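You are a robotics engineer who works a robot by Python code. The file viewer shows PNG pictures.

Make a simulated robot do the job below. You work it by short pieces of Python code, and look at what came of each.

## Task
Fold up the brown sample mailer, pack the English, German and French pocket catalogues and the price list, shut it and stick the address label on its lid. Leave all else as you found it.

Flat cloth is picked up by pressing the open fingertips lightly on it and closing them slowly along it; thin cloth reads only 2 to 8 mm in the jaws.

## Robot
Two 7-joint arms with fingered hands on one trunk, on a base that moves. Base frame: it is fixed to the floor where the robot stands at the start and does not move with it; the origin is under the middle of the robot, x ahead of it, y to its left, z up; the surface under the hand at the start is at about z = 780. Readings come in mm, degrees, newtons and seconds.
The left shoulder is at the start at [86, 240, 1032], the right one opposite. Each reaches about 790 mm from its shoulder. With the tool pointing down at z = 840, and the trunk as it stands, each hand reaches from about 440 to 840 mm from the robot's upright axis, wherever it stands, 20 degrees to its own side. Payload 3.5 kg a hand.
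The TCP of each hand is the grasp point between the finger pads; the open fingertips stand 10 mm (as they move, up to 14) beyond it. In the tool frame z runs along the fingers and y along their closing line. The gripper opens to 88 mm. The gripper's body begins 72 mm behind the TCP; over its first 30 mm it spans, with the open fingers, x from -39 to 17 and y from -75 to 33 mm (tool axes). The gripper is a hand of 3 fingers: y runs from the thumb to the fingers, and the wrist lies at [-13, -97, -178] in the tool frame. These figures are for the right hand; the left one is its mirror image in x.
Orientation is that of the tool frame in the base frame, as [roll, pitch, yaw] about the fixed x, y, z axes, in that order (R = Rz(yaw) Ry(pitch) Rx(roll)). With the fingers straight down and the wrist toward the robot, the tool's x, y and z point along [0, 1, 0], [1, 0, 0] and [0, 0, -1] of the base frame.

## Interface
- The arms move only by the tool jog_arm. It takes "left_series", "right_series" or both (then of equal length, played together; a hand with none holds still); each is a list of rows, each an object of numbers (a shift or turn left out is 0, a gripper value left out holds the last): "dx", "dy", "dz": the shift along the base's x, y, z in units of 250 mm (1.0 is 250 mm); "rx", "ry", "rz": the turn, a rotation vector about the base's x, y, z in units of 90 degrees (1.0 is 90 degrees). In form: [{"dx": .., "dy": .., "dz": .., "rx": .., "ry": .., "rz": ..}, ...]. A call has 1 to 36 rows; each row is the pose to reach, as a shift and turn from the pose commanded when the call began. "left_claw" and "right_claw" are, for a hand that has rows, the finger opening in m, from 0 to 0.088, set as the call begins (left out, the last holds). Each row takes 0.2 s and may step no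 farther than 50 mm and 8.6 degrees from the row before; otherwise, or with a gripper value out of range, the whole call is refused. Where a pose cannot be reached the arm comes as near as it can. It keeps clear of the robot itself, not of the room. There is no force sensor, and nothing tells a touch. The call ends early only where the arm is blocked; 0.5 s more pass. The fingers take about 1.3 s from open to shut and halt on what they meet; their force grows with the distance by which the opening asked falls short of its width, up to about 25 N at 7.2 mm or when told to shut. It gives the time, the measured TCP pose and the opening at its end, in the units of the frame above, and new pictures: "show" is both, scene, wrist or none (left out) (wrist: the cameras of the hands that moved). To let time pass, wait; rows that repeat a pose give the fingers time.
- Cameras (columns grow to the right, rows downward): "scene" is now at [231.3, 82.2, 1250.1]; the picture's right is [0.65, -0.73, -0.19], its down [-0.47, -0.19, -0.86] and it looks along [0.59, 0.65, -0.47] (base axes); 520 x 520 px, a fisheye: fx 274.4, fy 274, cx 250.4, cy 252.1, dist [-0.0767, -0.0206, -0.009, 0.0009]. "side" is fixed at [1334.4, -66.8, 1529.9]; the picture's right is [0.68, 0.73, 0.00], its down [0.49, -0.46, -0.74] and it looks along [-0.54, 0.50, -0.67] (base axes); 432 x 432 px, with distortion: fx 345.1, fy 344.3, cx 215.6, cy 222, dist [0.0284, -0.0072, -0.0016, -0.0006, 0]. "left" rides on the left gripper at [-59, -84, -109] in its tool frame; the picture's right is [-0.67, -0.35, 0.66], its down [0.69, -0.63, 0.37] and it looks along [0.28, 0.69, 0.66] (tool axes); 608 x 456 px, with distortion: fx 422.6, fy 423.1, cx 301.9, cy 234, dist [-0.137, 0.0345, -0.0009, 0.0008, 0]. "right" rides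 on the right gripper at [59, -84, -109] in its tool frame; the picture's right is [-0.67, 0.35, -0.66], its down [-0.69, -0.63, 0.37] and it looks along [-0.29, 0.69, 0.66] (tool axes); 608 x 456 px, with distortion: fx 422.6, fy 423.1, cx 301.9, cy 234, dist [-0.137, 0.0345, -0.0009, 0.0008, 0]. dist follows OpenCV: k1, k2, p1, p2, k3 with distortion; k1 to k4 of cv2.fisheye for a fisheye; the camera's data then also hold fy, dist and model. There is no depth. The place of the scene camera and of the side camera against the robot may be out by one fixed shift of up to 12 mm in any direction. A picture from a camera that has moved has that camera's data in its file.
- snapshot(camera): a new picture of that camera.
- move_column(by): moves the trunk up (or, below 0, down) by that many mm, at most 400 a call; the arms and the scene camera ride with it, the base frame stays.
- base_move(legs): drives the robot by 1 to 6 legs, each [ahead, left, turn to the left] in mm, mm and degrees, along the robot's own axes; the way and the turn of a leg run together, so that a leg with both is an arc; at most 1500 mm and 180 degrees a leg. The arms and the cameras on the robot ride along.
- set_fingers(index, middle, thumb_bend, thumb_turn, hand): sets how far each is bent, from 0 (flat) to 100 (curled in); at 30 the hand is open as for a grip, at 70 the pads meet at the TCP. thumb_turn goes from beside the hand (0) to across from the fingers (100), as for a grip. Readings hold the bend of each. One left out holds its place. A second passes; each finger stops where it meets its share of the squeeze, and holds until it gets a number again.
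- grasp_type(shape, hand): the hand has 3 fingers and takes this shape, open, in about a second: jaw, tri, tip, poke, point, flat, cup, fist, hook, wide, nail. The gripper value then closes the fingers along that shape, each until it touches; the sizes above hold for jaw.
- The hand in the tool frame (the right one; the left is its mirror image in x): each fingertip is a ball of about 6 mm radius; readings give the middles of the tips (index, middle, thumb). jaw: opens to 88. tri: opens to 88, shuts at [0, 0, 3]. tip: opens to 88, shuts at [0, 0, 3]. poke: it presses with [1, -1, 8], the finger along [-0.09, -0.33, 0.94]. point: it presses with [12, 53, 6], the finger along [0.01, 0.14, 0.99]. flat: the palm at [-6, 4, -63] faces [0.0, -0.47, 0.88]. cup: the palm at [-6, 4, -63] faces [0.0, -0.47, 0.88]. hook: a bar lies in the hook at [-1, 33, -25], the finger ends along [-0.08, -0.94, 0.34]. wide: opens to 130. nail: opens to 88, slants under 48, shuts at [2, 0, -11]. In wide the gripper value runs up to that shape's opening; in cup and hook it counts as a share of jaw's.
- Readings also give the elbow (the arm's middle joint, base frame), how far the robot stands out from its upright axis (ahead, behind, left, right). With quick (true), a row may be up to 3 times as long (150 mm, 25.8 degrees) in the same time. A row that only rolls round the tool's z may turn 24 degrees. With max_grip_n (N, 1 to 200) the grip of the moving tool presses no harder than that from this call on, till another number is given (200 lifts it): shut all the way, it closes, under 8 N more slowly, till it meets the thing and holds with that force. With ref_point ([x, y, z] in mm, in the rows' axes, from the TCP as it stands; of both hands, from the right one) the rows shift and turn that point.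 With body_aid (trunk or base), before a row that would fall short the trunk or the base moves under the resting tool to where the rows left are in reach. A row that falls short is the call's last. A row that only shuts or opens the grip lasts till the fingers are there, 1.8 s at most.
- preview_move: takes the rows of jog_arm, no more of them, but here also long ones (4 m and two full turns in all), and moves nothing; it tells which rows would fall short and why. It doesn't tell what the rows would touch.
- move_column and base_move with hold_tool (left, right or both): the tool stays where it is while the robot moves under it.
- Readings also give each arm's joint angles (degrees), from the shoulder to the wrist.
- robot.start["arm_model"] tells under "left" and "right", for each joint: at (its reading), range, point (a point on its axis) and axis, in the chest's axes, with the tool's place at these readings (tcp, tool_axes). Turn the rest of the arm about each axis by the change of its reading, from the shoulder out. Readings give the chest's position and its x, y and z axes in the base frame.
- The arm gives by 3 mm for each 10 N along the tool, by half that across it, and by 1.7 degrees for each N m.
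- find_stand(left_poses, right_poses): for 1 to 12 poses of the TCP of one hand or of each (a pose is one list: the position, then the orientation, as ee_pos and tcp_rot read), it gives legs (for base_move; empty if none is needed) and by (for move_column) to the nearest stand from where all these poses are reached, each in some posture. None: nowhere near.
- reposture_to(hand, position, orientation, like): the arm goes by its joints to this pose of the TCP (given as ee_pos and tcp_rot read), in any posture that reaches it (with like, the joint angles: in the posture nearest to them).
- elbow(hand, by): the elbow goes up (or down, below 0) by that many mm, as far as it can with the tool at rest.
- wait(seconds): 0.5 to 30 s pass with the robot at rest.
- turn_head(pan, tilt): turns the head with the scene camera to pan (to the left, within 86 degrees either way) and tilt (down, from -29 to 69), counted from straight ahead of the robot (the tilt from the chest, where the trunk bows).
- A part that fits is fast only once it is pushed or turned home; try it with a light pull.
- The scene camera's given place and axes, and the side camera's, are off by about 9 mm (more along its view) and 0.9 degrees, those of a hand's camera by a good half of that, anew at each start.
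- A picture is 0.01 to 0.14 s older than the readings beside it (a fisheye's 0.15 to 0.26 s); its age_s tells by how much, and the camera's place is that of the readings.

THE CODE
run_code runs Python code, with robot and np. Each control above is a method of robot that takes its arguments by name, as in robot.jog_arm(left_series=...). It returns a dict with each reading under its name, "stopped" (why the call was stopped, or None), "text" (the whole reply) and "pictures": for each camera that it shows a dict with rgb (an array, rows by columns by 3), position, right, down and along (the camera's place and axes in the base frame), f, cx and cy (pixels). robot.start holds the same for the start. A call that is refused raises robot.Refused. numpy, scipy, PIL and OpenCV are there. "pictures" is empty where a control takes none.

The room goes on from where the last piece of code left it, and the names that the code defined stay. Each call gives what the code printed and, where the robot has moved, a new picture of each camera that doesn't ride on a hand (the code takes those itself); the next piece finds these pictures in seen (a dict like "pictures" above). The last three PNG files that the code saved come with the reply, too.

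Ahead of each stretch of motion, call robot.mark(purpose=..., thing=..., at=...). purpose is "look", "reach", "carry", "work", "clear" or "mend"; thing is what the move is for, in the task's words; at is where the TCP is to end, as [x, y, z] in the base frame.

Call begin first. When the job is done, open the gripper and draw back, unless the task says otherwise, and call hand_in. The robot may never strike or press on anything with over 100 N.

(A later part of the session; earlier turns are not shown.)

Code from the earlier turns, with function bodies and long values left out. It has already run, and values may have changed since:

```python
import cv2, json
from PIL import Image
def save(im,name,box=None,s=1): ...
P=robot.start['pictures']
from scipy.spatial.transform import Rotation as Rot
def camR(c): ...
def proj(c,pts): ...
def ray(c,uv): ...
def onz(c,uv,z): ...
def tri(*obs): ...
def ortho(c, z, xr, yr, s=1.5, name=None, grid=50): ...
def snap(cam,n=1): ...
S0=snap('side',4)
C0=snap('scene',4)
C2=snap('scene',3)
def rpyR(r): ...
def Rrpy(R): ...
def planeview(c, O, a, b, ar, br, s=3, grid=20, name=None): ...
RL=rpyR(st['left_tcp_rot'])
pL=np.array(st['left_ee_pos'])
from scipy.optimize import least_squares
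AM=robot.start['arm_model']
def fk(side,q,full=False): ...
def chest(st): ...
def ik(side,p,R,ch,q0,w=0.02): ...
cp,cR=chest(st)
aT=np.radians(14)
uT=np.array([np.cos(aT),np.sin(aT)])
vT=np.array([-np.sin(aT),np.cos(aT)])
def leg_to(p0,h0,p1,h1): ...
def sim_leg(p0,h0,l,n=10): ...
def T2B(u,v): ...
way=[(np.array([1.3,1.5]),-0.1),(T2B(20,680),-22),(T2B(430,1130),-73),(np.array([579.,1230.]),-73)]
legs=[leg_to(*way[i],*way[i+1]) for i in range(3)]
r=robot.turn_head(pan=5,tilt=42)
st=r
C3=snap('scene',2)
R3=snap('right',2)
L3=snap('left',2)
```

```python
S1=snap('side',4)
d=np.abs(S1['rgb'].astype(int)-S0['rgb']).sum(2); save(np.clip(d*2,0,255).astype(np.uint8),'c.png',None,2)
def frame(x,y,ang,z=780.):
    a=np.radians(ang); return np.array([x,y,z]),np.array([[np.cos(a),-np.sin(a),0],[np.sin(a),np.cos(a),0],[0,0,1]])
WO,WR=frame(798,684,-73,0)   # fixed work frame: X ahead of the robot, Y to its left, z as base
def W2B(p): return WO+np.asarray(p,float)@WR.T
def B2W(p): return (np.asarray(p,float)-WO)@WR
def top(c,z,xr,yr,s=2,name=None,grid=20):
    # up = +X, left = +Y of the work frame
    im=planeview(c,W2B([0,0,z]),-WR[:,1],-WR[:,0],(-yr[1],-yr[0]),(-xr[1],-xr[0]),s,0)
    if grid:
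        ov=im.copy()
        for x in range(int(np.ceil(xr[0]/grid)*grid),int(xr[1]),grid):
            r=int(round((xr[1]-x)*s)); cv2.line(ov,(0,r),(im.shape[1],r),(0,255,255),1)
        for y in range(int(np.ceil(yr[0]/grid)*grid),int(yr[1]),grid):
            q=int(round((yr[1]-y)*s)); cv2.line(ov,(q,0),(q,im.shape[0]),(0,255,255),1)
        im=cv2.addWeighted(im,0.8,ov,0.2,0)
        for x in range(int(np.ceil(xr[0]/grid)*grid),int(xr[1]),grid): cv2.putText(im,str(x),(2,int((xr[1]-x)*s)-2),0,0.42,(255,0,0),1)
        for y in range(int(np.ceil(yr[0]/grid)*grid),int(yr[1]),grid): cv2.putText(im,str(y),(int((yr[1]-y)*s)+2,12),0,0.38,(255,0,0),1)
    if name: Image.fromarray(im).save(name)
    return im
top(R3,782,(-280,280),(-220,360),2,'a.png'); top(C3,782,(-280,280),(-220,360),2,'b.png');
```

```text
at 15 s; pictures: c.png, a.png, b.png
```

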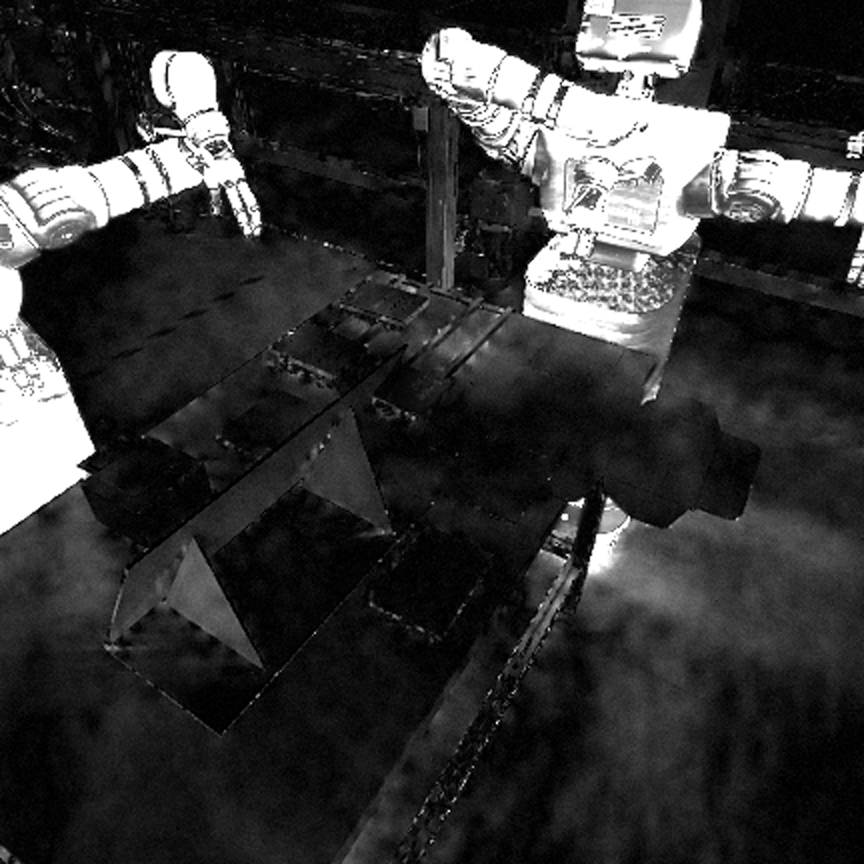

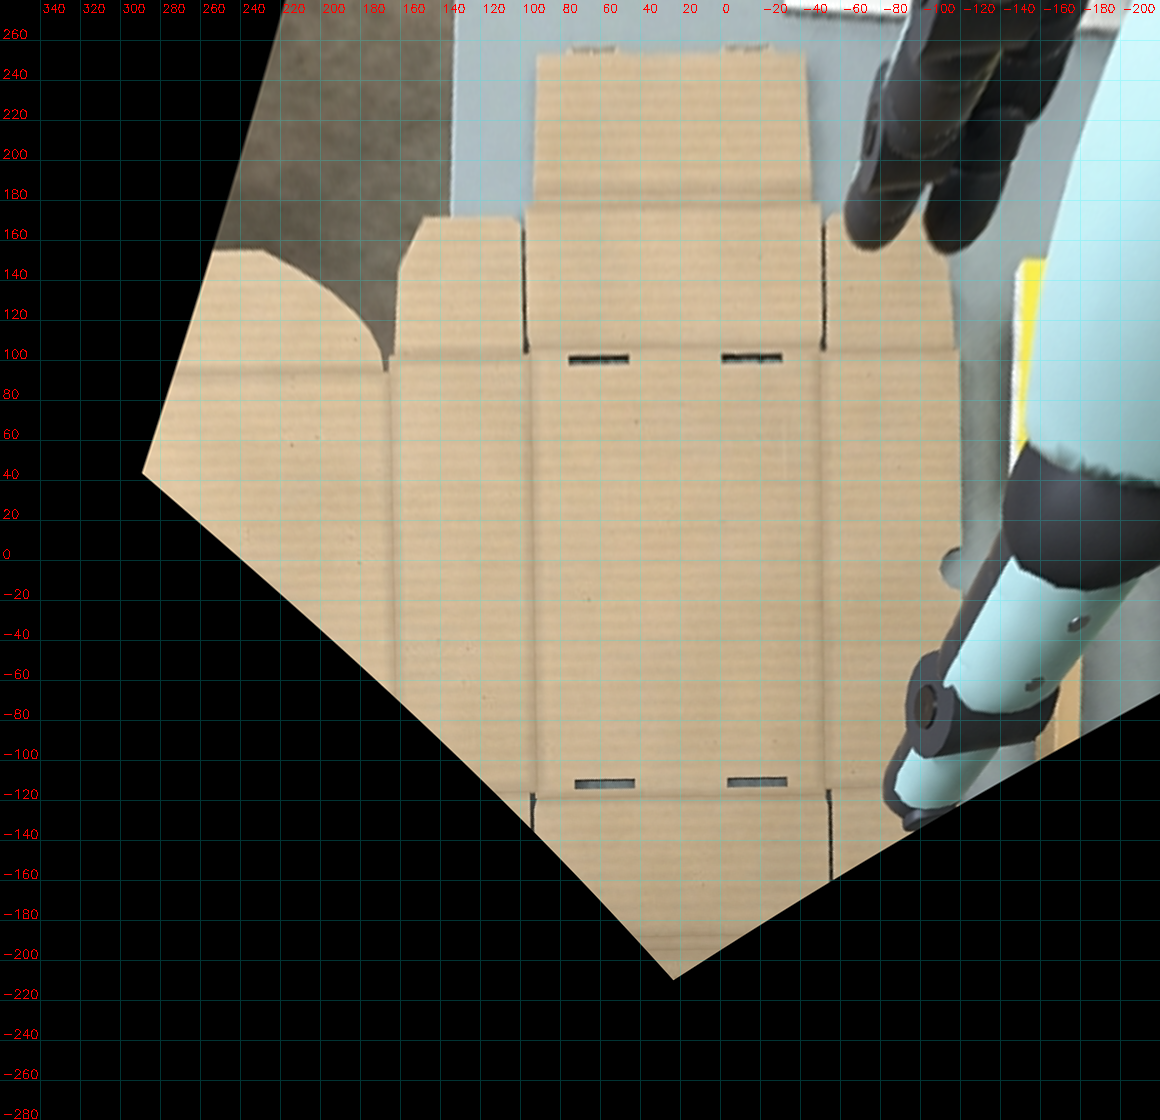

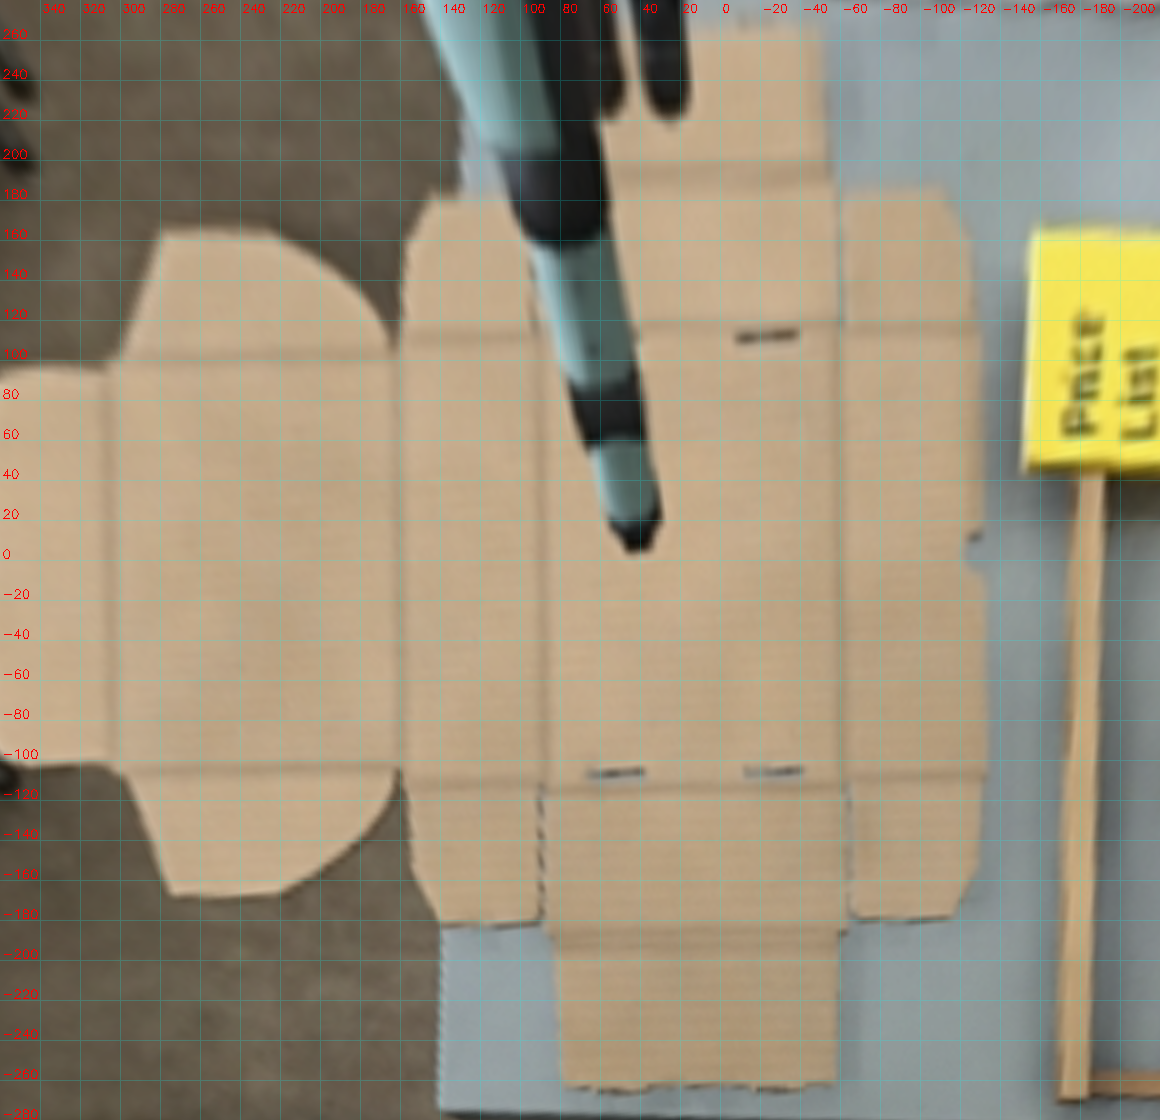

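```python
def crop(c,u,v,hw,hh=None,s=10,ticks=10):
    hh=hh or hw; im=np.asarray(c['rgb']); x0,y0=int(u-hw),int(v-hh)
    M=np.array([[s,0,-x0*s],[0,s,-y0*s]],float)
    o=cv2.warpAffine(im,M,(int(2*hw*s),int(2*hh*s)),flags=cv2.INTER_CUBIC)
    if ticks:
        for x in range((x0//ticks+1)*ticks,int(x0+2*hw),ticks):
            q=int((x-x0)*s); cv2.line(o,(q,0),(q,8),(255,0,0),1); cv2.putText(o,str(x),(q-12,20),0,0.4,(255,0,0),1)
        for y in range((y0//ticks+1)*ticks,int(y0+2*hh),ticks):
            q=int((y-y0)*s); cv2.line(o,(0,q),(8,q),(255,0,0),1); cv2.putText(o,str(y),(10,q+4),0,0.4,(255,0,0),1)
    return o
def sheet(ims,name,cols=2):
    h=max(i.shape[0] for i in ims); w=max(i.shape[1] for i in ims); rows=(len(ims)+cols-1)//cols
    o=np.zeros((rows*h,cols*w,3),np.uint8)
    for k,i in enumerate(ims): o[(k//cols)*h:(k//cols)*h+i.shape[0],(k%cols)*w:(k%cols)*w+i.shape[1]]=i
    Image.fromarray(o).save(name)
R3=snap('right',4); L3=snap('left',4)
sheet([crop(R3,62,302,28),crop(R3,145,368,28),crop(R3,208,152,28),crop(R3,262,208,28)],'a.png')
sheet([crop(R3,288,345,28),crop(L3,560,215,28),crop(P['left'],295,130,28),crop(P['left'],165,365,28)],'b.png')
print(B2W(R3['position']),B2W(L3['position']),B2W(P['left']['position']))
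```

```text
[-220.53056281   58.84828685 1104.9       ] [-328.68657093  320.39854571 1155.        ] [ 143.84132186 -592.54660081 1154.2       ]
at 15 s; pictures: a.png, b.png
```

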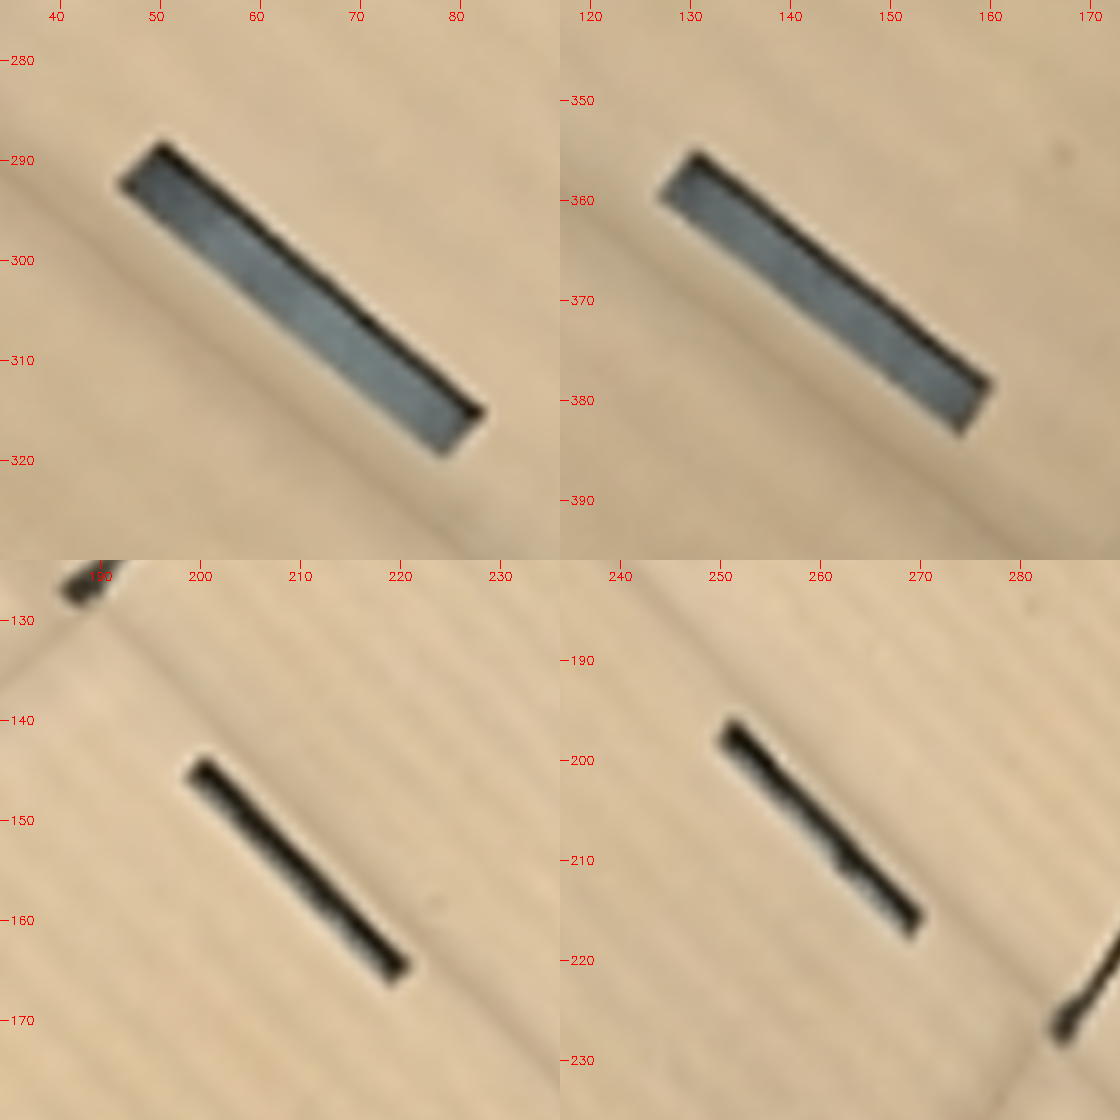

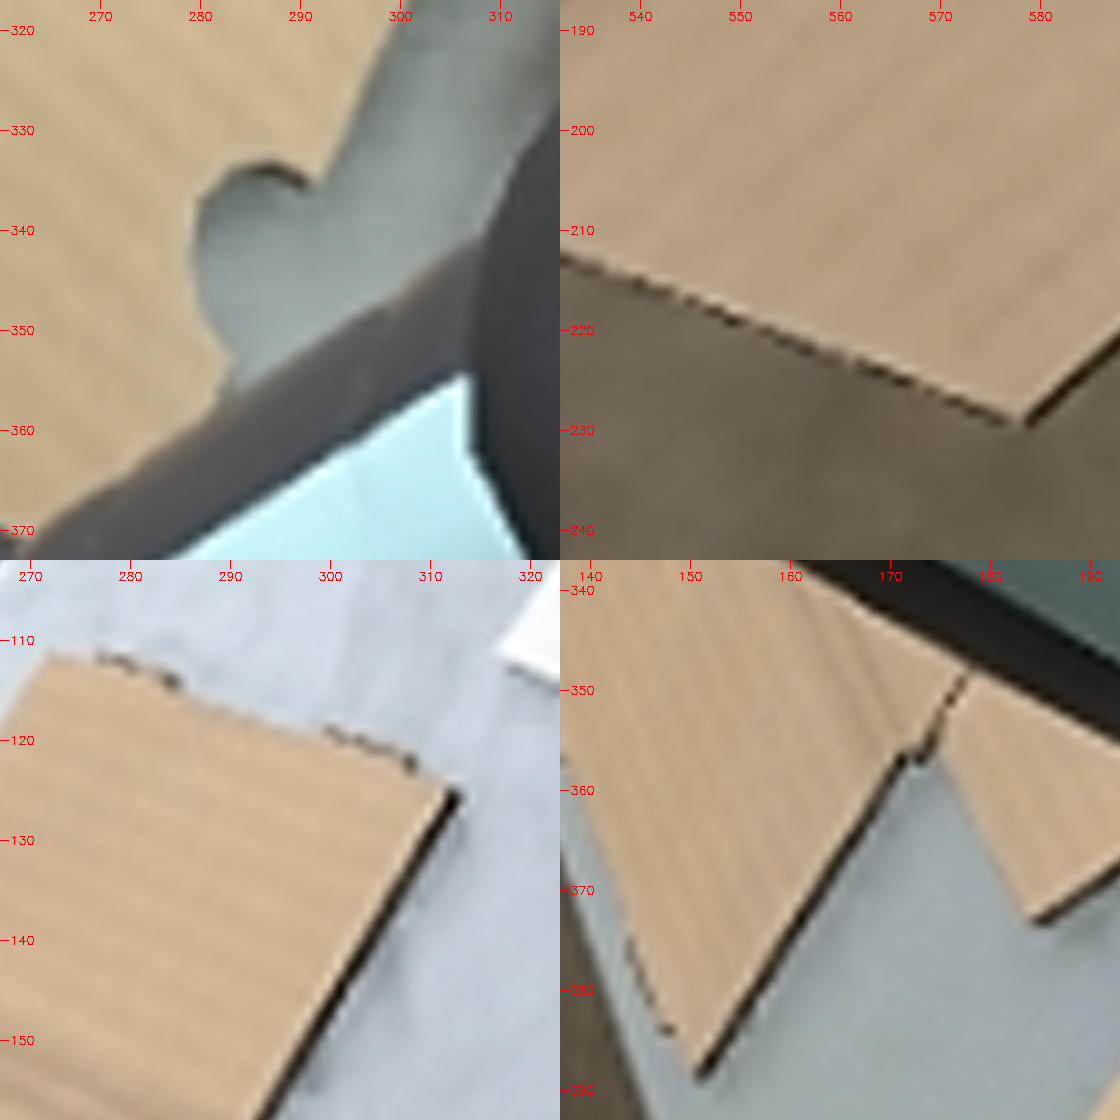

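```python
def gam(c,g=0.6):
    d=dict(c); d['rgb']=(255*(np.asarray(c['rgb'])/255.)**g).astype(np.uint8); return d
sheet([crop(gam(R3),230,420,40,s=7),crop(gam(R3),340,212,40,s=7),crop(gam(L3),385,420,40,s=7),crop(gam(L3),272,210,40,s=7)],'a.png')
sheet([crop(gam(C3),232,190,20,s=14),crop(gam(C3),248,130,20,s=14),crop(gam(C0),180,262,20,s=14),crop(gam(C0),130,295,20,s=14)],'b.png')
for s_,c in (('right',R3),('left',L3)):
    R=rpyR(st[s_+'_tcp_rot']); p=np.array(st[s_+'_ee_pos'])
    print(proj(c,p+np.array(st[s_+'_fingertips'])@R.T), (c['position']-p)@R)
```

```text
[[326.39314362 220.46863752]
 [345.158473   243.96675452]
 [228.46370687 447.83371822]] [  59.60009179  -84.54394329 -110.15680057]
[[279.74139752 223.50146554]
 [259.34493496 245.03615845]
 [377.04011991 450.4409036 ]] [ -59.5147334   -83.09942578 -108.99629326]
at 15 s; pictures: a.png, b.png
```

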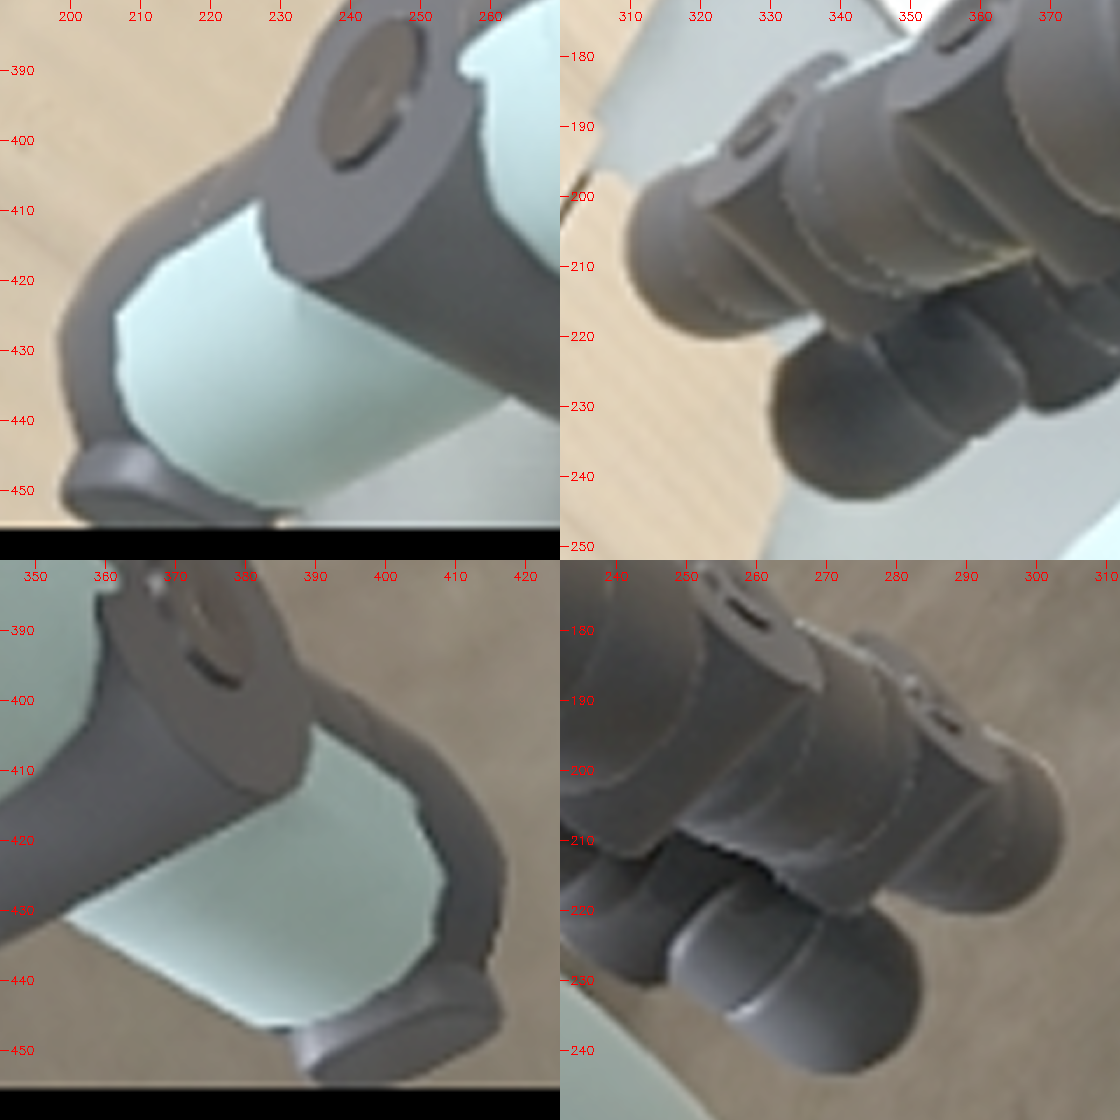

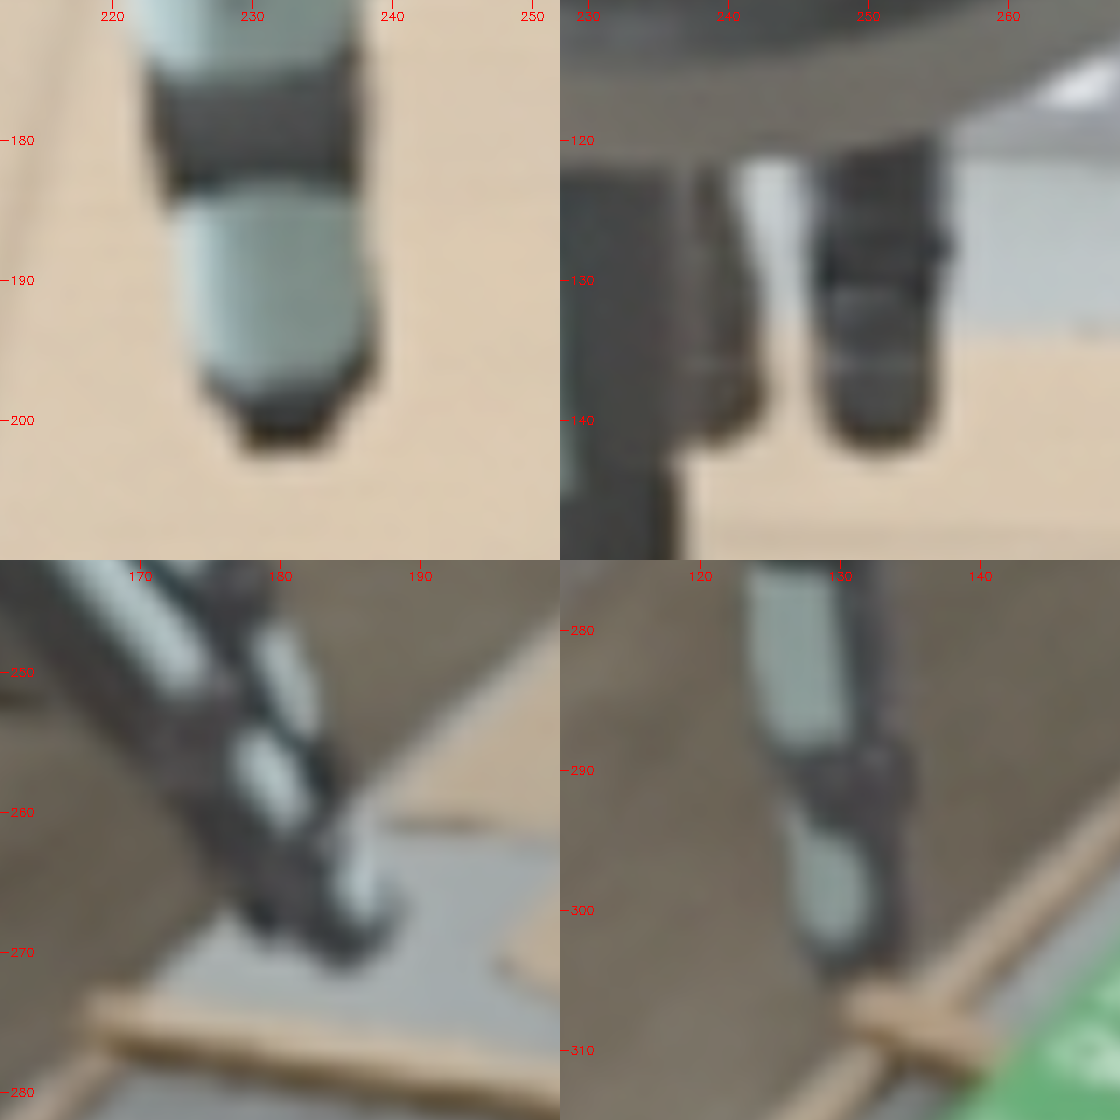

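```python
print('waist front',B2W(tri((C3,(262,408)),(S1,(303,160)))[0]),tri((C3,(262,408)),(S1,(303,160)))[1])
print('axis',B2W([567.5,1235.9,0]))
D0=np.array([[0,1,0],[1,0,0],[0,0,-1.]]).T
def Rx(a): return Rot.from_euler('x',a,degrees=True).as_matrix()
def Ry(a): return Rot.from_euler('y',a,degrees=True).as_matrix()
def Rz(a): return Rot.from_euler('z',a,degrees=True).as_matrix()
def ori(yaw=0,tilt=0,roll=0):
    # work-frame orientation. tilt>0: fingers point toward +y of the tool; roll>0: toward +x of the tool
    return Rz(yaw)@D0@Rx(-tilt)@Ry(roll)
def tipat(p,R,tip): return (np.asarray(p,float)-R@np.asarray(tip,float),R)
def mir(side,v):
    v=np.array(v,float)
    if side=='left': v[...,0]*=-1
    return v
def chestW(st,shift=(0,0,0)):
    cp,cR=chest(st); return B2W(cp)+np.array(shift,float),WR.T@cR
def test(side,pose,shift=(0,0,0),q0=None):
    ch=chestW(st,shift); q,e,ea=ik(side,pose[0],pose[1],ch,st[side+'_joint angles'] if q0 is None else q0)
    pts=fk(side,q,True)[2]@ch[1].T+ch[0]
    return q.round(),round(e,1),round(ea,1),pts[3].round(),pts[5].round()
POKE=np.array([2,1,3.])
cases={'R scoop front':('right',tipat([-20,-105,786],ori(-90,-26),POKE)),
'R thumb scoop':('right',tipat([-20,-105,786],ori(90,15),[0,-25,-3])),
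'R pin':('right',([25,42,791],ori(80))),
'R far ear':('right',tipat([130,-45,820],ori(30,0),POKE)),
'R near ear':('right',tipat([-205,-45,820],ori(60,0),POKE)),
'L pin':('left',([-60,70,791],ori(-30))),
'L back':('left',tipat([-40,175,770],ori(-90,60),[0,0,3])),
'L far back ear':('left',tipat([130,130,820],ori(-45,40),[0,0,3])),
'L near flap':('left',tipat([-290,90,770],ori(-90,30),[0,0,3])),
'L near roll':('left',tipat([-200,42,830],ori(-30,0),[0,0,3])),
'L near in':('left',tipat([-135,42,800],ori(0,0),[0,0,3])),
'R far flap':('right',tipat([115,42,790],ori(20,0),[0,0,3]))}
for sh in ((0,0,0),(0,80,0),(20,80,0)):
    print(sh)
    for k,(s_,po) in cases.items(): print('  ',k,*test(s_,po,sh))
```

```text
waist front [-383.26982891  -34.48909632  744.62313928] [19.13948367433242, 19.139483674332684]
axis [-595.17627275  -59.06830241    0.        ]
(0, 0, 0)
   R scoop front [ 105.   38.  -90.   82. -120.  103.  -56.] 0.0 0.0 [-175. -337. 1061.] [-35. -96. 992.]
   R thumb scoop [ 116.   44. -125.   81. -152.  -40.  -98.] 0.0 0.0 [-187. -362. 1110.] [  -7. -220.  936.]
   R pin [ 124.   13. -139.   52. -152.  -42.  -64.] 0.0 0.0 [-190. -197. 1104.] [ 21. -56. 969.]
   R far ear [ 111.   27. -102.   51.  -91.   44. -170.] 1.3 0.7 [-172. -276. 1071.] [  49. -106. 1000.]
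   R near ear [ 113.   52.  -98.  134. -144.   53. -127.] 0.0 0.0 [-199. -398. 1114.] [-241. -137. 1001.]
   L pin [-64. 145.  66. 115.  63. -31.  72.] 37.4 5.0 [-303.  373. 1127.] [-161.  171.  980.]
   L back [  55.   18.   41.   46.  159. -162.  -18.] 0.0 0.0 [-281.  254.  825.] [-28. 380. 777.]
   L far back ear [ 57.  15.  20.  68.  85. -74. -39.] 0.0 0.0 [-271.  226.  828.] [  4. 274. 896.]
   L near flap [   6.   15.   12.  134.  133. -125.  -13.] 0.0 0.0 [-529.  267.  739.] [-277.  264.  878.]
   L near roll [-64. 145.  77. 140.  65. -61.  99.] 5.5 1.2 [-302.  370. 1132.] [-277.  110. 1012.]
   L near in [-64. 145.  72. 132.  64. -64. 121.] 43.7 9.2 [-302.  371. 1130.] [-238.  124.  997.]
   R far flap [ 105.    7.  -86.   30. -117.   55. -160.] 0.1 0.0 [-192. -182. 1016.] [ 28.  -3. 971.]
(0, 80, 0)
   R scoop front [ 104.   51.  -92.   90. -119.   99.  -59.] 0.0 0.0 [-194. -322. 1072.] [-35. -96. 992.]
   R thumb scoop [ 115.   54. -127.   82. -154.  -48.  -99.] 0.0 0.0 [-205. -332. 1112.] [  -7. -220.  936.]
   R pin [ 125.   25. -139.   66. -152.  -39.  -74.] 0.0 0.0 [-184. -177. 1130.] [ 21. -56. 969.]
   R far ear [ 111.   40. -105.   62.  -90.   39. -170.] 2.3 1.3 [-178. -262. 1086.] [  46. -105.  999.]
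   R near ear [ 113.   70. -104.  142. -140.   44. -135.] 0.0 0.0 [-249. -396. 1125.] [-241. -137. 1001.]
   L pin [-64. 145.  70. 119.  56. -31.  81.] 87.3 10.9 [-302.  452. 1129.] [-181.  230.  992.]
   L back [  55.    4.   46.   58.  144. -156.  -20.] 0.0 0.0 [-289.  264.  806.] [-28. 380. 776.]
   L far back ear [ 56.  17.   1.  71.  82. -56. -33.] 0.0 0.0 [-272.  308.  826.] [  4. 274. 896.]
   L near flap [  9.  23.  -9. 136. 109. -97. -19.] 0.2 0.1 [-508.  374.  747.] [-278.  264.  878.]
   L near roll [-64. 145.  79. 139.  61. -51.  98.] 56.1 10.4 [-302.  450. 1133.] [-275.  187. 1021.]
   L near in [-64. 145.  75. 133.  62. -57. 121.] 92.9 17.6 [-302.  451. 1131.] [-243.  197. 1009.]
   R far flap [ 104.   26.  -90.   55. -120.   53. -151.] 0.0 0.0 [-171. -199. 1036.] [ 28.  -3. 971.]
(20, 80, 0)
   R scoop front [ 104.   53.  -91.   96. -120.   99.  -55.] 0.0 0.0 [-178. -331. 1074.] [-35. -96. 992.]
   R thumb scoop [ 116.   57. -128.   88. -154.  -44. -101.] 0.0 0.0 [-192. -342. 1120.] [  -7. -220.  936.]
   R pin [ 128.   27. -139.   73. -150.  -34.  -78.] 0.0 0.0 [-168. -182. 1146.] [ 21. -56. 969.]
   R far ear [ 101.   44.  -85.   68. -111.   51. -170.] 0.0 0.0 [-162. -291. 1052.] [  52. -107. 1001.]
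   R near ear [ 140.   58. -135.  142. -162.   26.  -93.] 6.8 1.9 [-229. -322. 1219.] [-228. -134. 1002.]
   L pin [-64. 145.  70. 122.  55. -33.  84.] 80.0 10.4 [-282.  452. 1129.] [-172.  225.  991.]
   L back [  49.    4.   39.   66.  146. -150.  -21.] 0.0 0.0 [-292.  269.  787.] [-28. 380. 777.]
   L far back ear [ 53.  21.  -4.  78.  82. -53. -28.] 0.1 0.0 [-267.  329.  818.] [  4. 274. 896.]
   L near flap [  7.  28. -12. 140. 107. -89. -22.] 0.1 0.0 [-501.  400.  759.] [-277.  264.  878.]
   L near roll [-64. 145.  79. 142.  61. -53. 101.] 54.5 10.4 [-282.  450. 1133.] [-268.  185. 1022.]
   L near in [-64. 145.  76. 136.  63. -59. 123.] 89.5 17.5 [-282.  451. 1131.] [-236.  195. 1009.]
   R far flap [ 105.   29.  -93.   64. -123.   54. -143.] 0.0 0.0 [-151. -215. 1046.] [ 28.  -3. 971.]
at 15 s; pictures: none, as the robot has not moved
```

```python
from scipy.spatial.transform import Slerp
def meas(side,s=None):
    s=s or st
    return B2W(s[side+'_ee_pos']),WR.T@rpyR(s[side+'_tcp_rot'])
def tips(side,s=None):
    s=s or st; p,R=meas(side,s); return p+np.array(s[side+'_fingertips'])@R.T
CMD={k:meas(k) for k in ('left','right')}
def ang(A,B): return np.degrees(Rot.from_matrix(A@B.T).magnitude())
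def lerp(a,b,t):
    rv=Rot.from_matrix(b[1]@a[1].T).as_rotvec()
    return (a[0]+(np.asarray(b[0],float)-a[0])*t,Rot.from_rotvec(rv*t).as_matrix()@a[1])
def path(start,wps,step=35,rstep=7,n=None,ease=True,smooth=0):
    """poses through the waypoints, evenly timed; a waypoint may carry its own step as third item"""
    pts=[start]+[(np.asarray(w[0],float),w[1]) for w in wps]
    d=[max(np.linalg.norm(pts[i+1][0]-pts[i][0])/(wps[i][2] if len(wps[i])>2 else step),ang(pts[i+1][1],pts[i][1])/rstep,1e-6) for i in range(len(wps))]
    cum=np.r_[0,np.cumsum(d)]; T=cum[-1]
    n=n or max(1,int(np.ceil(T))+(1 if ease and T>2 else 0))
    w=np.ones(n)
    if ease and n>3: w[0]=w[-1]=0.5
    ts=np.cumsum(w)/w.sum()*T
    def at(t):
        t=min(max(t,0),T); i=min(np.searchsorted(cum,t,side='right')-1,len(d)-1)
        return lerp(pts[i],pts[i+1],(t-cum[i])/d[i])
    out=[]
    for t in ts:
        p,R=at(t); h=min(smooth,t,T-t)
        if h>0: p=np.mean([at(t+k*h)[0] for k in np.linspace(-1,1,7)],0)
        out.append((p,R))
    return out
def rows(side,poses):
    p0,R0=CMD[side]; o=[]
    for p,R in poses:
        d=WR@(np.asarray(p)-p0)/250; rv=WR@Rot.from_matrix(R@R0.T).as_rotvec()/(np.pi/2)
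        o.append(dict(zip(('dx','dy','dz','rx','ry','rz'),map(float,np.r_[d,rv]))))
    return o
def mkargs(L,R):
    n=max(len(L or []),len(R or [])); a={}
    for k,v in (('left',L),('right',R)):
        if v: a[k+'_series']=rows(k,list(v)+[v[-1]]*(n-len(v)))
    return a
def prev(L=None,R=None):
    r=robot.preview_move(**mkargs(L,R)); print(r['text']); return r
np.set_printoptions(precision=1,suppress=True,linewidth=160)
def status():
    for k in ('left','right'):
        p,R=meas(k); print(k,'tcp',p,'off',p-CMD[k][0],'ang',round(ang(R,CMD[k][1]),1),'w',st[k+'_gripper_width'],'q',np.array(st[k+'_joint angles']).round(),'elbow',B2W(st[k+'_elbow']).round())
        print('    tips',tips(k).round(1).tolist(),'tool',st[k+'_fingertips'],st[k+'_bend'])
def extra(r):
    keys=set(robot.start.keys())
    for l in r['text'].split('\n'):
        if l.split(':')[0] not in keys: print('  >>',l)
    if r.get('stopped'): print('  STOPPED',r['stopped'])
def go(L=None,R=None,lc=None,rc=None,quiet=False,**kw):
    global st
    a=mkargs(L,R)
    if lc is not None: a['left_claw']=lc/1000
    if rc is not None: a['right_claw']=rc/1000
    r=robot.jog_arm(**a,**kw); st=r; extra(r)
    for k,v in (('left',L),('right',R)):
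        if v: CMD[k]=(np.asarray(v[-1][0],float),v[-1][1])
    if not quiet: status()
    return r
def mark(purpose,thing,at): robot.mark(purpose=purpose,thing=thing,at=[float(x) for x in W2B(at)])
def toB(pose): return [float(x) for x in W2B(pose[0])],[float(x) for x in Rrpy(WR@pose[1])]
print(CMD)
Lp=path(CMD['left'],[([-65,75,870],ori(-80))],n=14)
Rp=path(CMD['right'],[([40,-120,870],ori(90,15))],n=14)
r=prev(Lp,Rp); print(r.keys())
```

```text
{'left': (array([-246.6,  381.2, 1045.9]), array([[-0.,  1.,  0.],
       [ 1.,  0., -0.],
       [-0.,  0., -1.]])), 'right': (array([-135.1,    0.5,  994.7]), array([[-0.,  1., -0.],
       [ 1.,  0., -0.],
       [-0., -0., -1.]]))}
right hand would fall short: row 9, 10, 11, 12, 13, 14 (row 9: joint 7 at its end (1 is at the shoulder); short by 8.0 mm and 3.0 degrees; another posture of the arm reaches the last pose; with body_aid the robot looks for a place from which the rows are in reach)
left fingertips at the last pose, as now bent (base frame): [[803.0, 751.0, 870.0], [809.0, 738.0, 869.0], [894.0, 792.0, 871.0]]
right fingertips at the last pose, as now bent (base frame): [[738.0, 631.0, 883.0], [743.0, 618.0, 882.0], [648.0, 598.0, 858.0]]
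dict_keys(['stopped', 'text', 'right hand would fall short', 'left fingertips at the last pose, as now bent (base frame)', 'right fingertips at the last pose, as now bent (base frame)', 'pictures'])
at 15 s; pictures: scene, side
```

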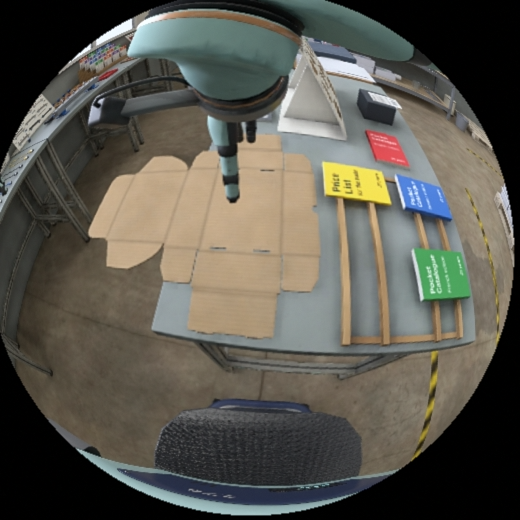

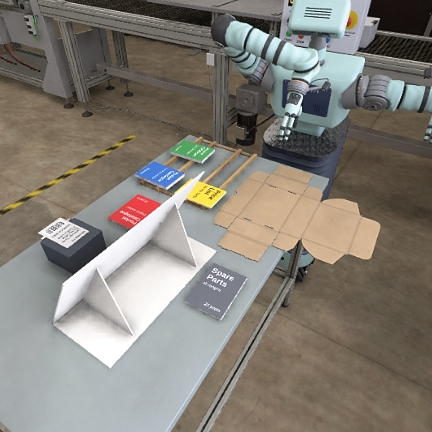

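```python
def _prep(side):
    m=AM[side]; a=np.array(m['axis']); a/=np.linalg.norm(a,axis=1,keepdims=True)
    K=np.array([[[0,-v[2],v[1]],[v[2],0,-v[0]],[-v[1],v[0],0]] for v in a])
    U,_,Vt=np.linalg.svd(np.array(m['tool_axes']).T)
    return dict(a=a,K=K,K2=K@K,p=np.array(m['point']),at=np.array(m['at']),tcp=np.array(m['tcp']),R=U@Vt,rg=np.array(m['range']))
KM={s:_prep(s) for s in ('left','right')}
def fkv(side,Q):
    m=KM[side]; N=len(Q); R=np.tile(np.eye(3),(N,1,1)); t=np.zeros((N,3)); Ps=[];As=[]
    th=np.radians(Q-m['at'])
    for i in range(7):
        Ps.append(R@m['p'][i]+t); As.append(R@m['a'][i])
        Ri=np.eye(3)+np.sin(th[:,i])[:,None,None]*m['K'][i]+(1-np.cos(th[:,i]))[:,None,None]*m['K2'][i]
        t=t+np.einsum('nij,nj->ni',R,m['p'][i]-Ri@m['p'][i]); R=R@Ri
    return R@m['tcp']+t,R@m['R'],np.stack(Ps,1),np.stack(As,1)
def ikv(side,pose,Q,ch,it=60,mg=3):
    m=KM[side]; pl=ch[1].T@(np.asarray(pose[0],float)-ch[0]); Rl=ch[1].T@pose[1]; Q=np.array(Q,float)
    for k in range(it):
        p,R,Ps,As=fkv(side,Q)
        e=np.c_[pl-p,200*Rot.from_matrix(Rl@R.transpose(0,2,1)).as_rotvec()]
        J=np.concatenate([np.cross(As,p[:,None]-Ps),200*As],2).transpose(0,2,1)
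        for _ in range(2):
            dq=np.einsum('nji,nj->ni',J,np.linalg.solve(J@J.transpose(0,2,1)+100*np.eye(6),e[...,None])[...,0])
            lim=((Q<=m['rg'][:,0]+mg+1e-6)&(dq<0))|((Q>=m['rg'][:,1]-mg-1e-6)&(dq>0))
            if not lim.any(): break
            J=J*(~lim)[:,None,:]
        dq=np.degrees(dq); dq*=np.minimum(1,15/np.maximum(np.abs(dq).max(1),1e-9))[:,None]
        Q=np.clip(Q+dq,m['rg'][:,0]+mg,m['rg'][:,1]-mg)
    p,R,Ps,As=fkv(side,Q); err=np.linalg.norm(np.c_[pl-p,200*Rot.from_matrix(Rl@R.transpose(0,2,1)).as_rotvec()],axis=1)
    return Q,err,Ps@ch[1].T+ch[0]
rng=np.random.default_rng(0)
def postures(side,pose,shift=(0,0,0),N=400,show=True):
    rg=KM[side]['rg']; Q,err,Ps=ikv(side,pose,rng.uniform(rg[:,0],rg[:,1],(N,7)),chestW(st,shift))
    ok=err<1; Q=Q[ok]; E=Ps[ok][:,3]
    if show:
        if not len(Q): print('   none',err.min())
        for zb in (800,900,1000,1100,1200):
            for sg in (1,-1):
                m=(np.sign(Q[:,5])==sg)&(np.abs(E[:,2]-zb)<35)&(Q[:,1]<88)&((E[:,1]+59)*(1 if side=='left' else -1)>150)
                if m.any():
                    i=np.where(m)[0][np.argmin(np.abs(E[m,2]-zb))]; print('   ',Q[i].round(),'elbow',E[i].round())
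    return Q,E
cases={'R thumb scoop':('right',tipat([10,-105,786],ori(90,15),[0,-25,-3])),
'R pin':('right',([20,42,791],ori(75))),
'R far ear':('right',tipat([120,-45,820],ori(60,15),[0,0,3])),
'R book':('right',([90,-220,810],ori(0))),
'R book in':('right',([-40,42,810],ori(90))),
'L pin':('left',([-70,75,791],ori(-80))),
'L back':('left',tipat([-90,175,770],ori(-30,120,0),[0,0,3])),
'L far back ear':('left',tipat([130,130,820],ori(-45,40),[0,0,3])),
'L near flap':('left',tipat([-290,90,770],ori(-90,30),[0,0,3])),
'L near roll':('left',tipat([-200,42,830],ori(-30,0),[0,0,3])),
'L near in':('left',tipat([-135,42,800],ori(0,0),[0,0,3]))}
for k,(s_,po) in cases.items(): print(k); postures(s_,po)
```

```text
R thumb scoop
    [  70.   33.  -36.   70. -107.   82.   99.] elbow [-218. -372.  901.]
    [ 70.  32. -35.  70. 119. -83. -33.] elbow [-219. -371.  899.]
    [ 90.  46. -79.  71. -58.  55.  95.] elbow [-194. -397. 1002.]
    [ 91.  46. -82.  71. 154. -54. -58.] elbow [-193. -396. 1008.]
    [ 114.   41. -124.   70.    3.   48.   63.] elbow [-180. -348. 1094.]
    [ 115.   40. -127.   70. -147.  -48.  -95.] elbow [-180. -342. 1099.]
R pin
    [  77.    4.  -21.   58. -158.   93.  118.] elbow [-215. -223.  900.]
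    [ 77.   4. -20.  58.  77. -94.  -6.] elbow [-216. -222.  899.]
    [ 97.  23. -75.  59. -96.  58. 140.] elbow [-174. -275. 1002.]
    [ 97.  23. -74.  59. 114. -58.  -9.] elbow [-175. -275. 1000.]
    [ 122.   18. -127.   58.  -14.   34.  114.] elbow [-183. -222. 1105.]
    [ 117.   21. -115.   58.  161.  -36.  -35.] elbow [-177. -242. 1086.]
R far ear
    [  77.    6.    4.   52. -161.   84.  112.] elbow [-209. -246.  903.]
    [ 77.   3.  11.  52.  62. -87. -22.] elbow [-212. -232.  902.]
    [ 96.  34. -78.  53. -71.  40. 132.] elbow [-175. -331. 1013.]
    [ 93.  33. -70.  52. 122. -44. -24.] elbow [-177. -331.  999.]
    [ 120.   25. -142.   52.   35.   35.   80.] elbow [-177. -263. 1104.]
    [ 119.   27. -136.   52. -138.  -32.  -79.] elbow [-175. -273. 1099.]
R book
    [ 67.  36. -28.  83.  61. -99.  68.] elbow [-227. -393.  898.]
    [  87.   53.  -68.   84. -148.   76. -143.] elbow [-210. -435. 1008.]
    [ 84.  52. -63.  84.  74. -79.  79.] elbow [-212. -434.  995.]
    [ 108.   55. -102.   84. -129.   56. -125.] elbow [-203. -416. 1092.]
    [ 113.   53. -110.   84.   82.  -51.   86.] elbow [-201. -405. 1110.]
    [ 131.   41. -144.   84. -102.   25. -104.] elbow [-201. -331. 1175.]
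    [ 131.   41. -144.   84.   91.  -25.   89.] elbow [-201. -331. 1175.]
R book in
    [  77.   13.  -34.   72. -143.   97.  116.] elbow [-207. -262.  902.]
    [ 77.  12. -33.  72.  96. -98.  -5.] elbow [-208. -261.  901.]
    [  94.   27.  -69.   73. -100.   66.  131.] elbow [-175. -301.  995.]
    [ 95.  28. -71.  73. 118. -64. -14.] elbow [-174. -301. 1002.]
    [ 117.   28. -108.   73.  -47.   40.  121.] elbow [-176. -273. 1101.]
    [ 119.   28. -110.   73.  159.  -39.  -42.] elbow [-177. -269. 1108.]
L pin
    [ 50.   8.   8. 100. 161. 154.  64.] elbow [-302.  195.  795.]
    [  50.   10.    6.  100.  110. -149.   12.] elbow [-302.  205.  796.]
    [  59.   50.  -34.  101. -121.   88.  122.] elbow [-281.  362.  905.]
    [ 58.  48. -32. 101. 110. -90.  -6.] elbow [-283.  358.  898.]
    [ 79.  64. -66. 102. -94.  60. 130.] elbow [-265.  385. 1003.]
    [ 79.  64. -66. 102. 119. -60. -18.] elbow [-264.  385. 1005.]
    [ 110.   65. -109.  102.  -57.   35.  121.] elbow [-246.  357. 1107.]
    [ 108.   65. -107.  102.  139.  -36.  -40.] elbow [-247.  360. 1103.]
    [ 132.   51. -144.  101.   11.   27.   70.] elbow [-231.  280. 1184.]
    [ 132.   51. -144.  101. -156.  -27.  -96.] elbow [-231.  280. 1184.]
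L back
    [ 40.  38. -63.  59.  -0. 141. -57.] elbow [-358.  328.  801.]
    [  40.   38.  -62.   59.  -72. -140. -128.] elbow [-359.  327.  800.]
L far back ear
    [  57.   14.   22.   68. -137.   75.   99.] elbow [-270.  223.  828.]
    [ 58.  14.  23.  68.  84. -76. -39.] elbow [-269.  219.  828.]
    [ 61.  47. -34.  68. -71.  33. 111.] elbow [-273.  349.  901.]
    [ 60.  47. -33.  68. 125. -34. -51.] elbow [-273.  348.  899.]
    [ 85.  60. -85.  69.  23.  24.  53.] elbow [-246.  364. 1005.]
    [  83.   60.  -83.   69. -150.  -23. -112.] elbow [-248.  365. 1000.]
    [ 113.   48. -144.   68.   77.   53.   19.] elbow [-205.  292. 1092.]
    [ 113.   48. -144.   68.  -75.  -53. -133.] elbow [-206.  292. 1092.]
L near flap
    [   4.   40.   -0.  133. -106.   88.   95.] elbow [-529.  379.  798.]
    [  4.  41.  -0. 134. 125. -88. -33.] elbow [-528.  380.  800.]
    [  9.  69. -17. 134. -78.  53.  97.] elbow [-486.  460.  905.]
    [  8.  66. -16. 134. 129. -56. -53.] elbow [-491.  456.  896.]
    [ 30.  87. -47. 135. -45.  32.  79.] elbow [-430.  477.  996.]
    [ 21.  83. -35. 135. 142. -37. -74.] elbow [-448.  476.  971.]
    [ 105.   86. -137.  135.   24.   30.   10.] elbow [-336.  437. 1100.]
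    [ 107.   85. -139.  135. -138.  -31. -157.] elbow [-332.  434. 1103.]
L near roll
   none 10.52132945769164
L near in
    [ 48.  25. -32. 132. 128. 154. 167.] elbow [-312.  265.  802.]
    [  47.   25.  -32.  132.   78. -154.  117.] elbow [-312.  264.  801.]
    [  63.   43.  -49.  132.  161.  134. -153.] elbow [-263.  325.  890.]
    [  66.   46.  -53.  133.   80. -130.  127.] elbow [-256.  332.  909.]
    [  87.   55.  -76.  133.   77. -110.  133.] elbow [-229.  341. 1010.]
    [ 110.   56. -100.  133. -161.   91.  -95.] elbow [-218.  315. 1101.]
    [ 115.   54. -106.  133.   72.  -86.  141.] elbow [-218.  304. 1123.]
    [ 136.   44. -129.  133. -151.   66.  -65.] elbow [-227.  235. 1204.]
    [ 136.   44. -130.  133.   64.  -66.  151.] elbow [-228.  234. 1205.]
at 15 s; pictures: none, as the robot has not moved
```

```python
def handsph(side,p,R,ft):
    ft=np.array(ft,float); m=lambda v:mir(side,v)
    S=[(m([-13,-97,-178]),48),(m([-13,-66,-136]),38),(m([-22,-36,-106]),19),(m([0,-36,-106]),19),(m([-20,-6,-89]),16),(m([2,-6,-89]),16),
       (m([62,-92,-117]),29),(m([30,-80,-130]),14),(m([4,-27,-66]),19)]
    for k,mc in ((0,m([6,21,-73])),(1,m([-15,21,-73]))):
        t=ft[k]; d=t-mc; L=np.linalg.norm(d); bul=np.sqrt(max(82**2-L**2,0))/2*0.9
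        n=np.array([0,d[2],-d[1]]); n/=np.linalg.norm(n); pip=mc+d*0.5+n*bul
        S+=[(mc,11),((mc+pip)/2,9),(pip,9),((pip*2+t)/3+n*bul*.12,8),((pip+2*t)/3+n*bul*.12,7.5),(t,6)]
    t=ft[2]; b=m([4,-27,-75]); d=t-b
    S+=[(b+d*0.35,15),(b+d*0.55+[0,-4,0],9),(b+d*0.75+[0,-3,0],9),(t,6.5)]
    return np.array([p+R@s[0] for s in S]),np.array([s[1] for s in S],float)
Rpre=(np.array([20,-130,900.]),ori(90,15))
Q,E=postures('right',Rpre)
m=(Q[:,5]<0)&(Q[:,4]>0)&(Q[:,1]<88)&(E[:,1]<-250)
qR=Q[m][np.argmin(np.abs(E[m,2]-1010))]; print(qR)
q0=np.array(st['right_joint angles']); ch=chestW(st)
Qs=q0+(qR-q0)*np.linspace(0,1,11)[:,None]
p,R,Ps,As=fkv('right',Qs)
for i in range(11):
    pw=ch[0]+ch[1]@p[i]; c,rr=handsph('right',pw,ch[1]@R[i],st['right_fingertips'])
    print(pw.round(),'minz',(c[:,2]-rr).min().round(),'maxX',(c[:,0]+rr).max().round(),'elbow',(ch[0]+ch[1]@Ps[i,3]).round())
print('poster top corner',B2W(tri((S0,(204,171)),(C0,(320,187)))[0]))
print('yellow corner',B2W(tri((C3,(325,196)),(R3,(403,413)))[0]))
```

```text
[  72.   20.    2.   72. -154.  127.   82.] elbow [-209. -322.  899.]
    [  72.   19.    3.   72.  117. -128.   -7.] elbow [-209. -319.  899.]
    [ 83.  48. -45.  72. -90.  84. 101.] elbow [-206. -419.  989.]
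    [ 83.  48. -45.  72. 139. -84. -31.] elbow [-206. -420.  990.]
    [107.  56. -92.  73. -42.  63.  90.] elbow [-206. -423. 1093.]
    [100.  56. -79.  73. 161. -67. -49.] elbow [-206. -429. 1066.]
    [ 133.   44. -144.   72.   14.   64.   55.] elbow [-208. -345. 1184.]
    [ 133.   44. -144.   72. -131.  -64.  -90.] elbow [-208. -345. 1184.]
[ 87.3  51.2 -55.1  72.5 144.9 -77.7 -35.5]
[-139.   -1.  999.] minz 990.0 maxX -84.0 elbow [-230. -297. 1232.]
[-192.   41.  988.] minz 956.0 maxX -128.0 elbow [-217. -309. 1211.]
[-227.   89. 1027.] minz 978.0 maxX -128.0 elbow [-206. -321. 1189.]
[-213.  125. 1101.] minz 1047.0 maxX -96.0 elbow [-198. -333. 1167.]
[-142.  130. 1173.] minz 1106.0 maxX -26.0 elbow [-192. -346. 1144.]
[ -33.   97. 1202.] minz 1110.0 maxX 35.0 elbow [-188. -359. 1121.]
[  71.   37. 1169.] minz 1081.0 maxX 90.0 elbow [-187. -372. 1098.]
[ 131.  -30. 1087.] minz 1020.0 maxX 148.0 elbow [-188. -386. 1076.]
[132. -82. 992.] minz 976.0 maxX 145.0 elbow [-192. -399. 1054.]
[  85. -112.  923.] minz 910.0 maxX 98.0 elbow [-198. -413. 1033.]
[  20. -130.  900.] minz 880.0 maxX 81.0 elbow [-206. -426. 1013.]
poster top corner [ 270.   -88.3 1054.2]
yellow corner [-106.1 -112.1  946.2]
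at 15 s; pictures: none, as the robot has not moved
```

```python
def repost(side,pose,like):
    global st
    p,o=toB(pose); r=robot.reposture_to(hand=side,position=p,orientation=o,like=[float(x) for x in like]); st=r; extra(r); CMD[side]=(np.asarray(pose[0],float),pose[1]); return r
def shape(side,sh):
    global st
    r=robot.grasp_type(shape=sh,hand=side); st=r; extra(r); return r
VIEWS={}
def view(name,cam,n=3):
    c=snap(cam,n); c['cam']=cam; c['st']=st; VIEWS[name]=c; return c
for nm,c,cam,s_ in (('R3',R3,'right',st),('L3',L3,'left',st),('C3',C3,'scene',st),('S1',S1,'side',st)):
    c['cam']=cam; c['st']=s_; VIEWS[nm]=c
mark('reach','front wall of the mailer',Rpre[0])
repost('right',Rpre,qR)
shape('right','nail')
Lpre=(np.array([-45,55,880.]),ori(-80))
mark('reach','base of the mailer',Lpre[0])
go(L=path(CMD['left'],[Lpre],n=14),R=[CMD['right']],lc=56,rc=42)
R4=view('R4','right'); L4=view('L4','left'); C4=view('C4','scene')
save(R4['rgb'],'a.png',None,2); save(L4['rgb'],'b.png',None,2)
```

```text
>> left joints allow a turn about the tool's z of: [60.0, -170.0]
  >> right joints allow a turn about the tool's z of: [180.0, -50.0]
left tcp [-46.7  56.1 881.4] off [-1.7  1.1  1.4] ang 0.4 w 57.6 q [ 73.  51. -36.  98. 120. -94.   2.] elbow [-244.  347.  962.]
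    tips [[-45.5, 21.7, 877.5], [-31.7, 24.2, 877.8], [-53.4, 90.5, 878.8]] tool [[-4.9, 34.1, 3.7], [9.1, 34.1, 3.4], [-0.4, -35.0, 2.8]] [44.0, 45.0, 44.0, 99.0]
right tcp [  20.2 -130.8  899.9] off [ 0.2 -0.8 -0.1] ang 0.3 w 42.0 q [ 86.  51. -52.  75. 142. -79. -33.] elbow [-206. -431. 1008.]
    tips [[19.0, -107.5, 917.8], [28.0, -143.1, 937.6], [19.0, -159.8, 903.6]] tool [[1.3, 27.2, -11.2], [-7.9, -2.0, -39.6], [1.1, -27.0, -11.1]] [59.0, 93.0, 38.0, 100.0]
at 26 s; pictures: scene, side, a.png, b.png
```

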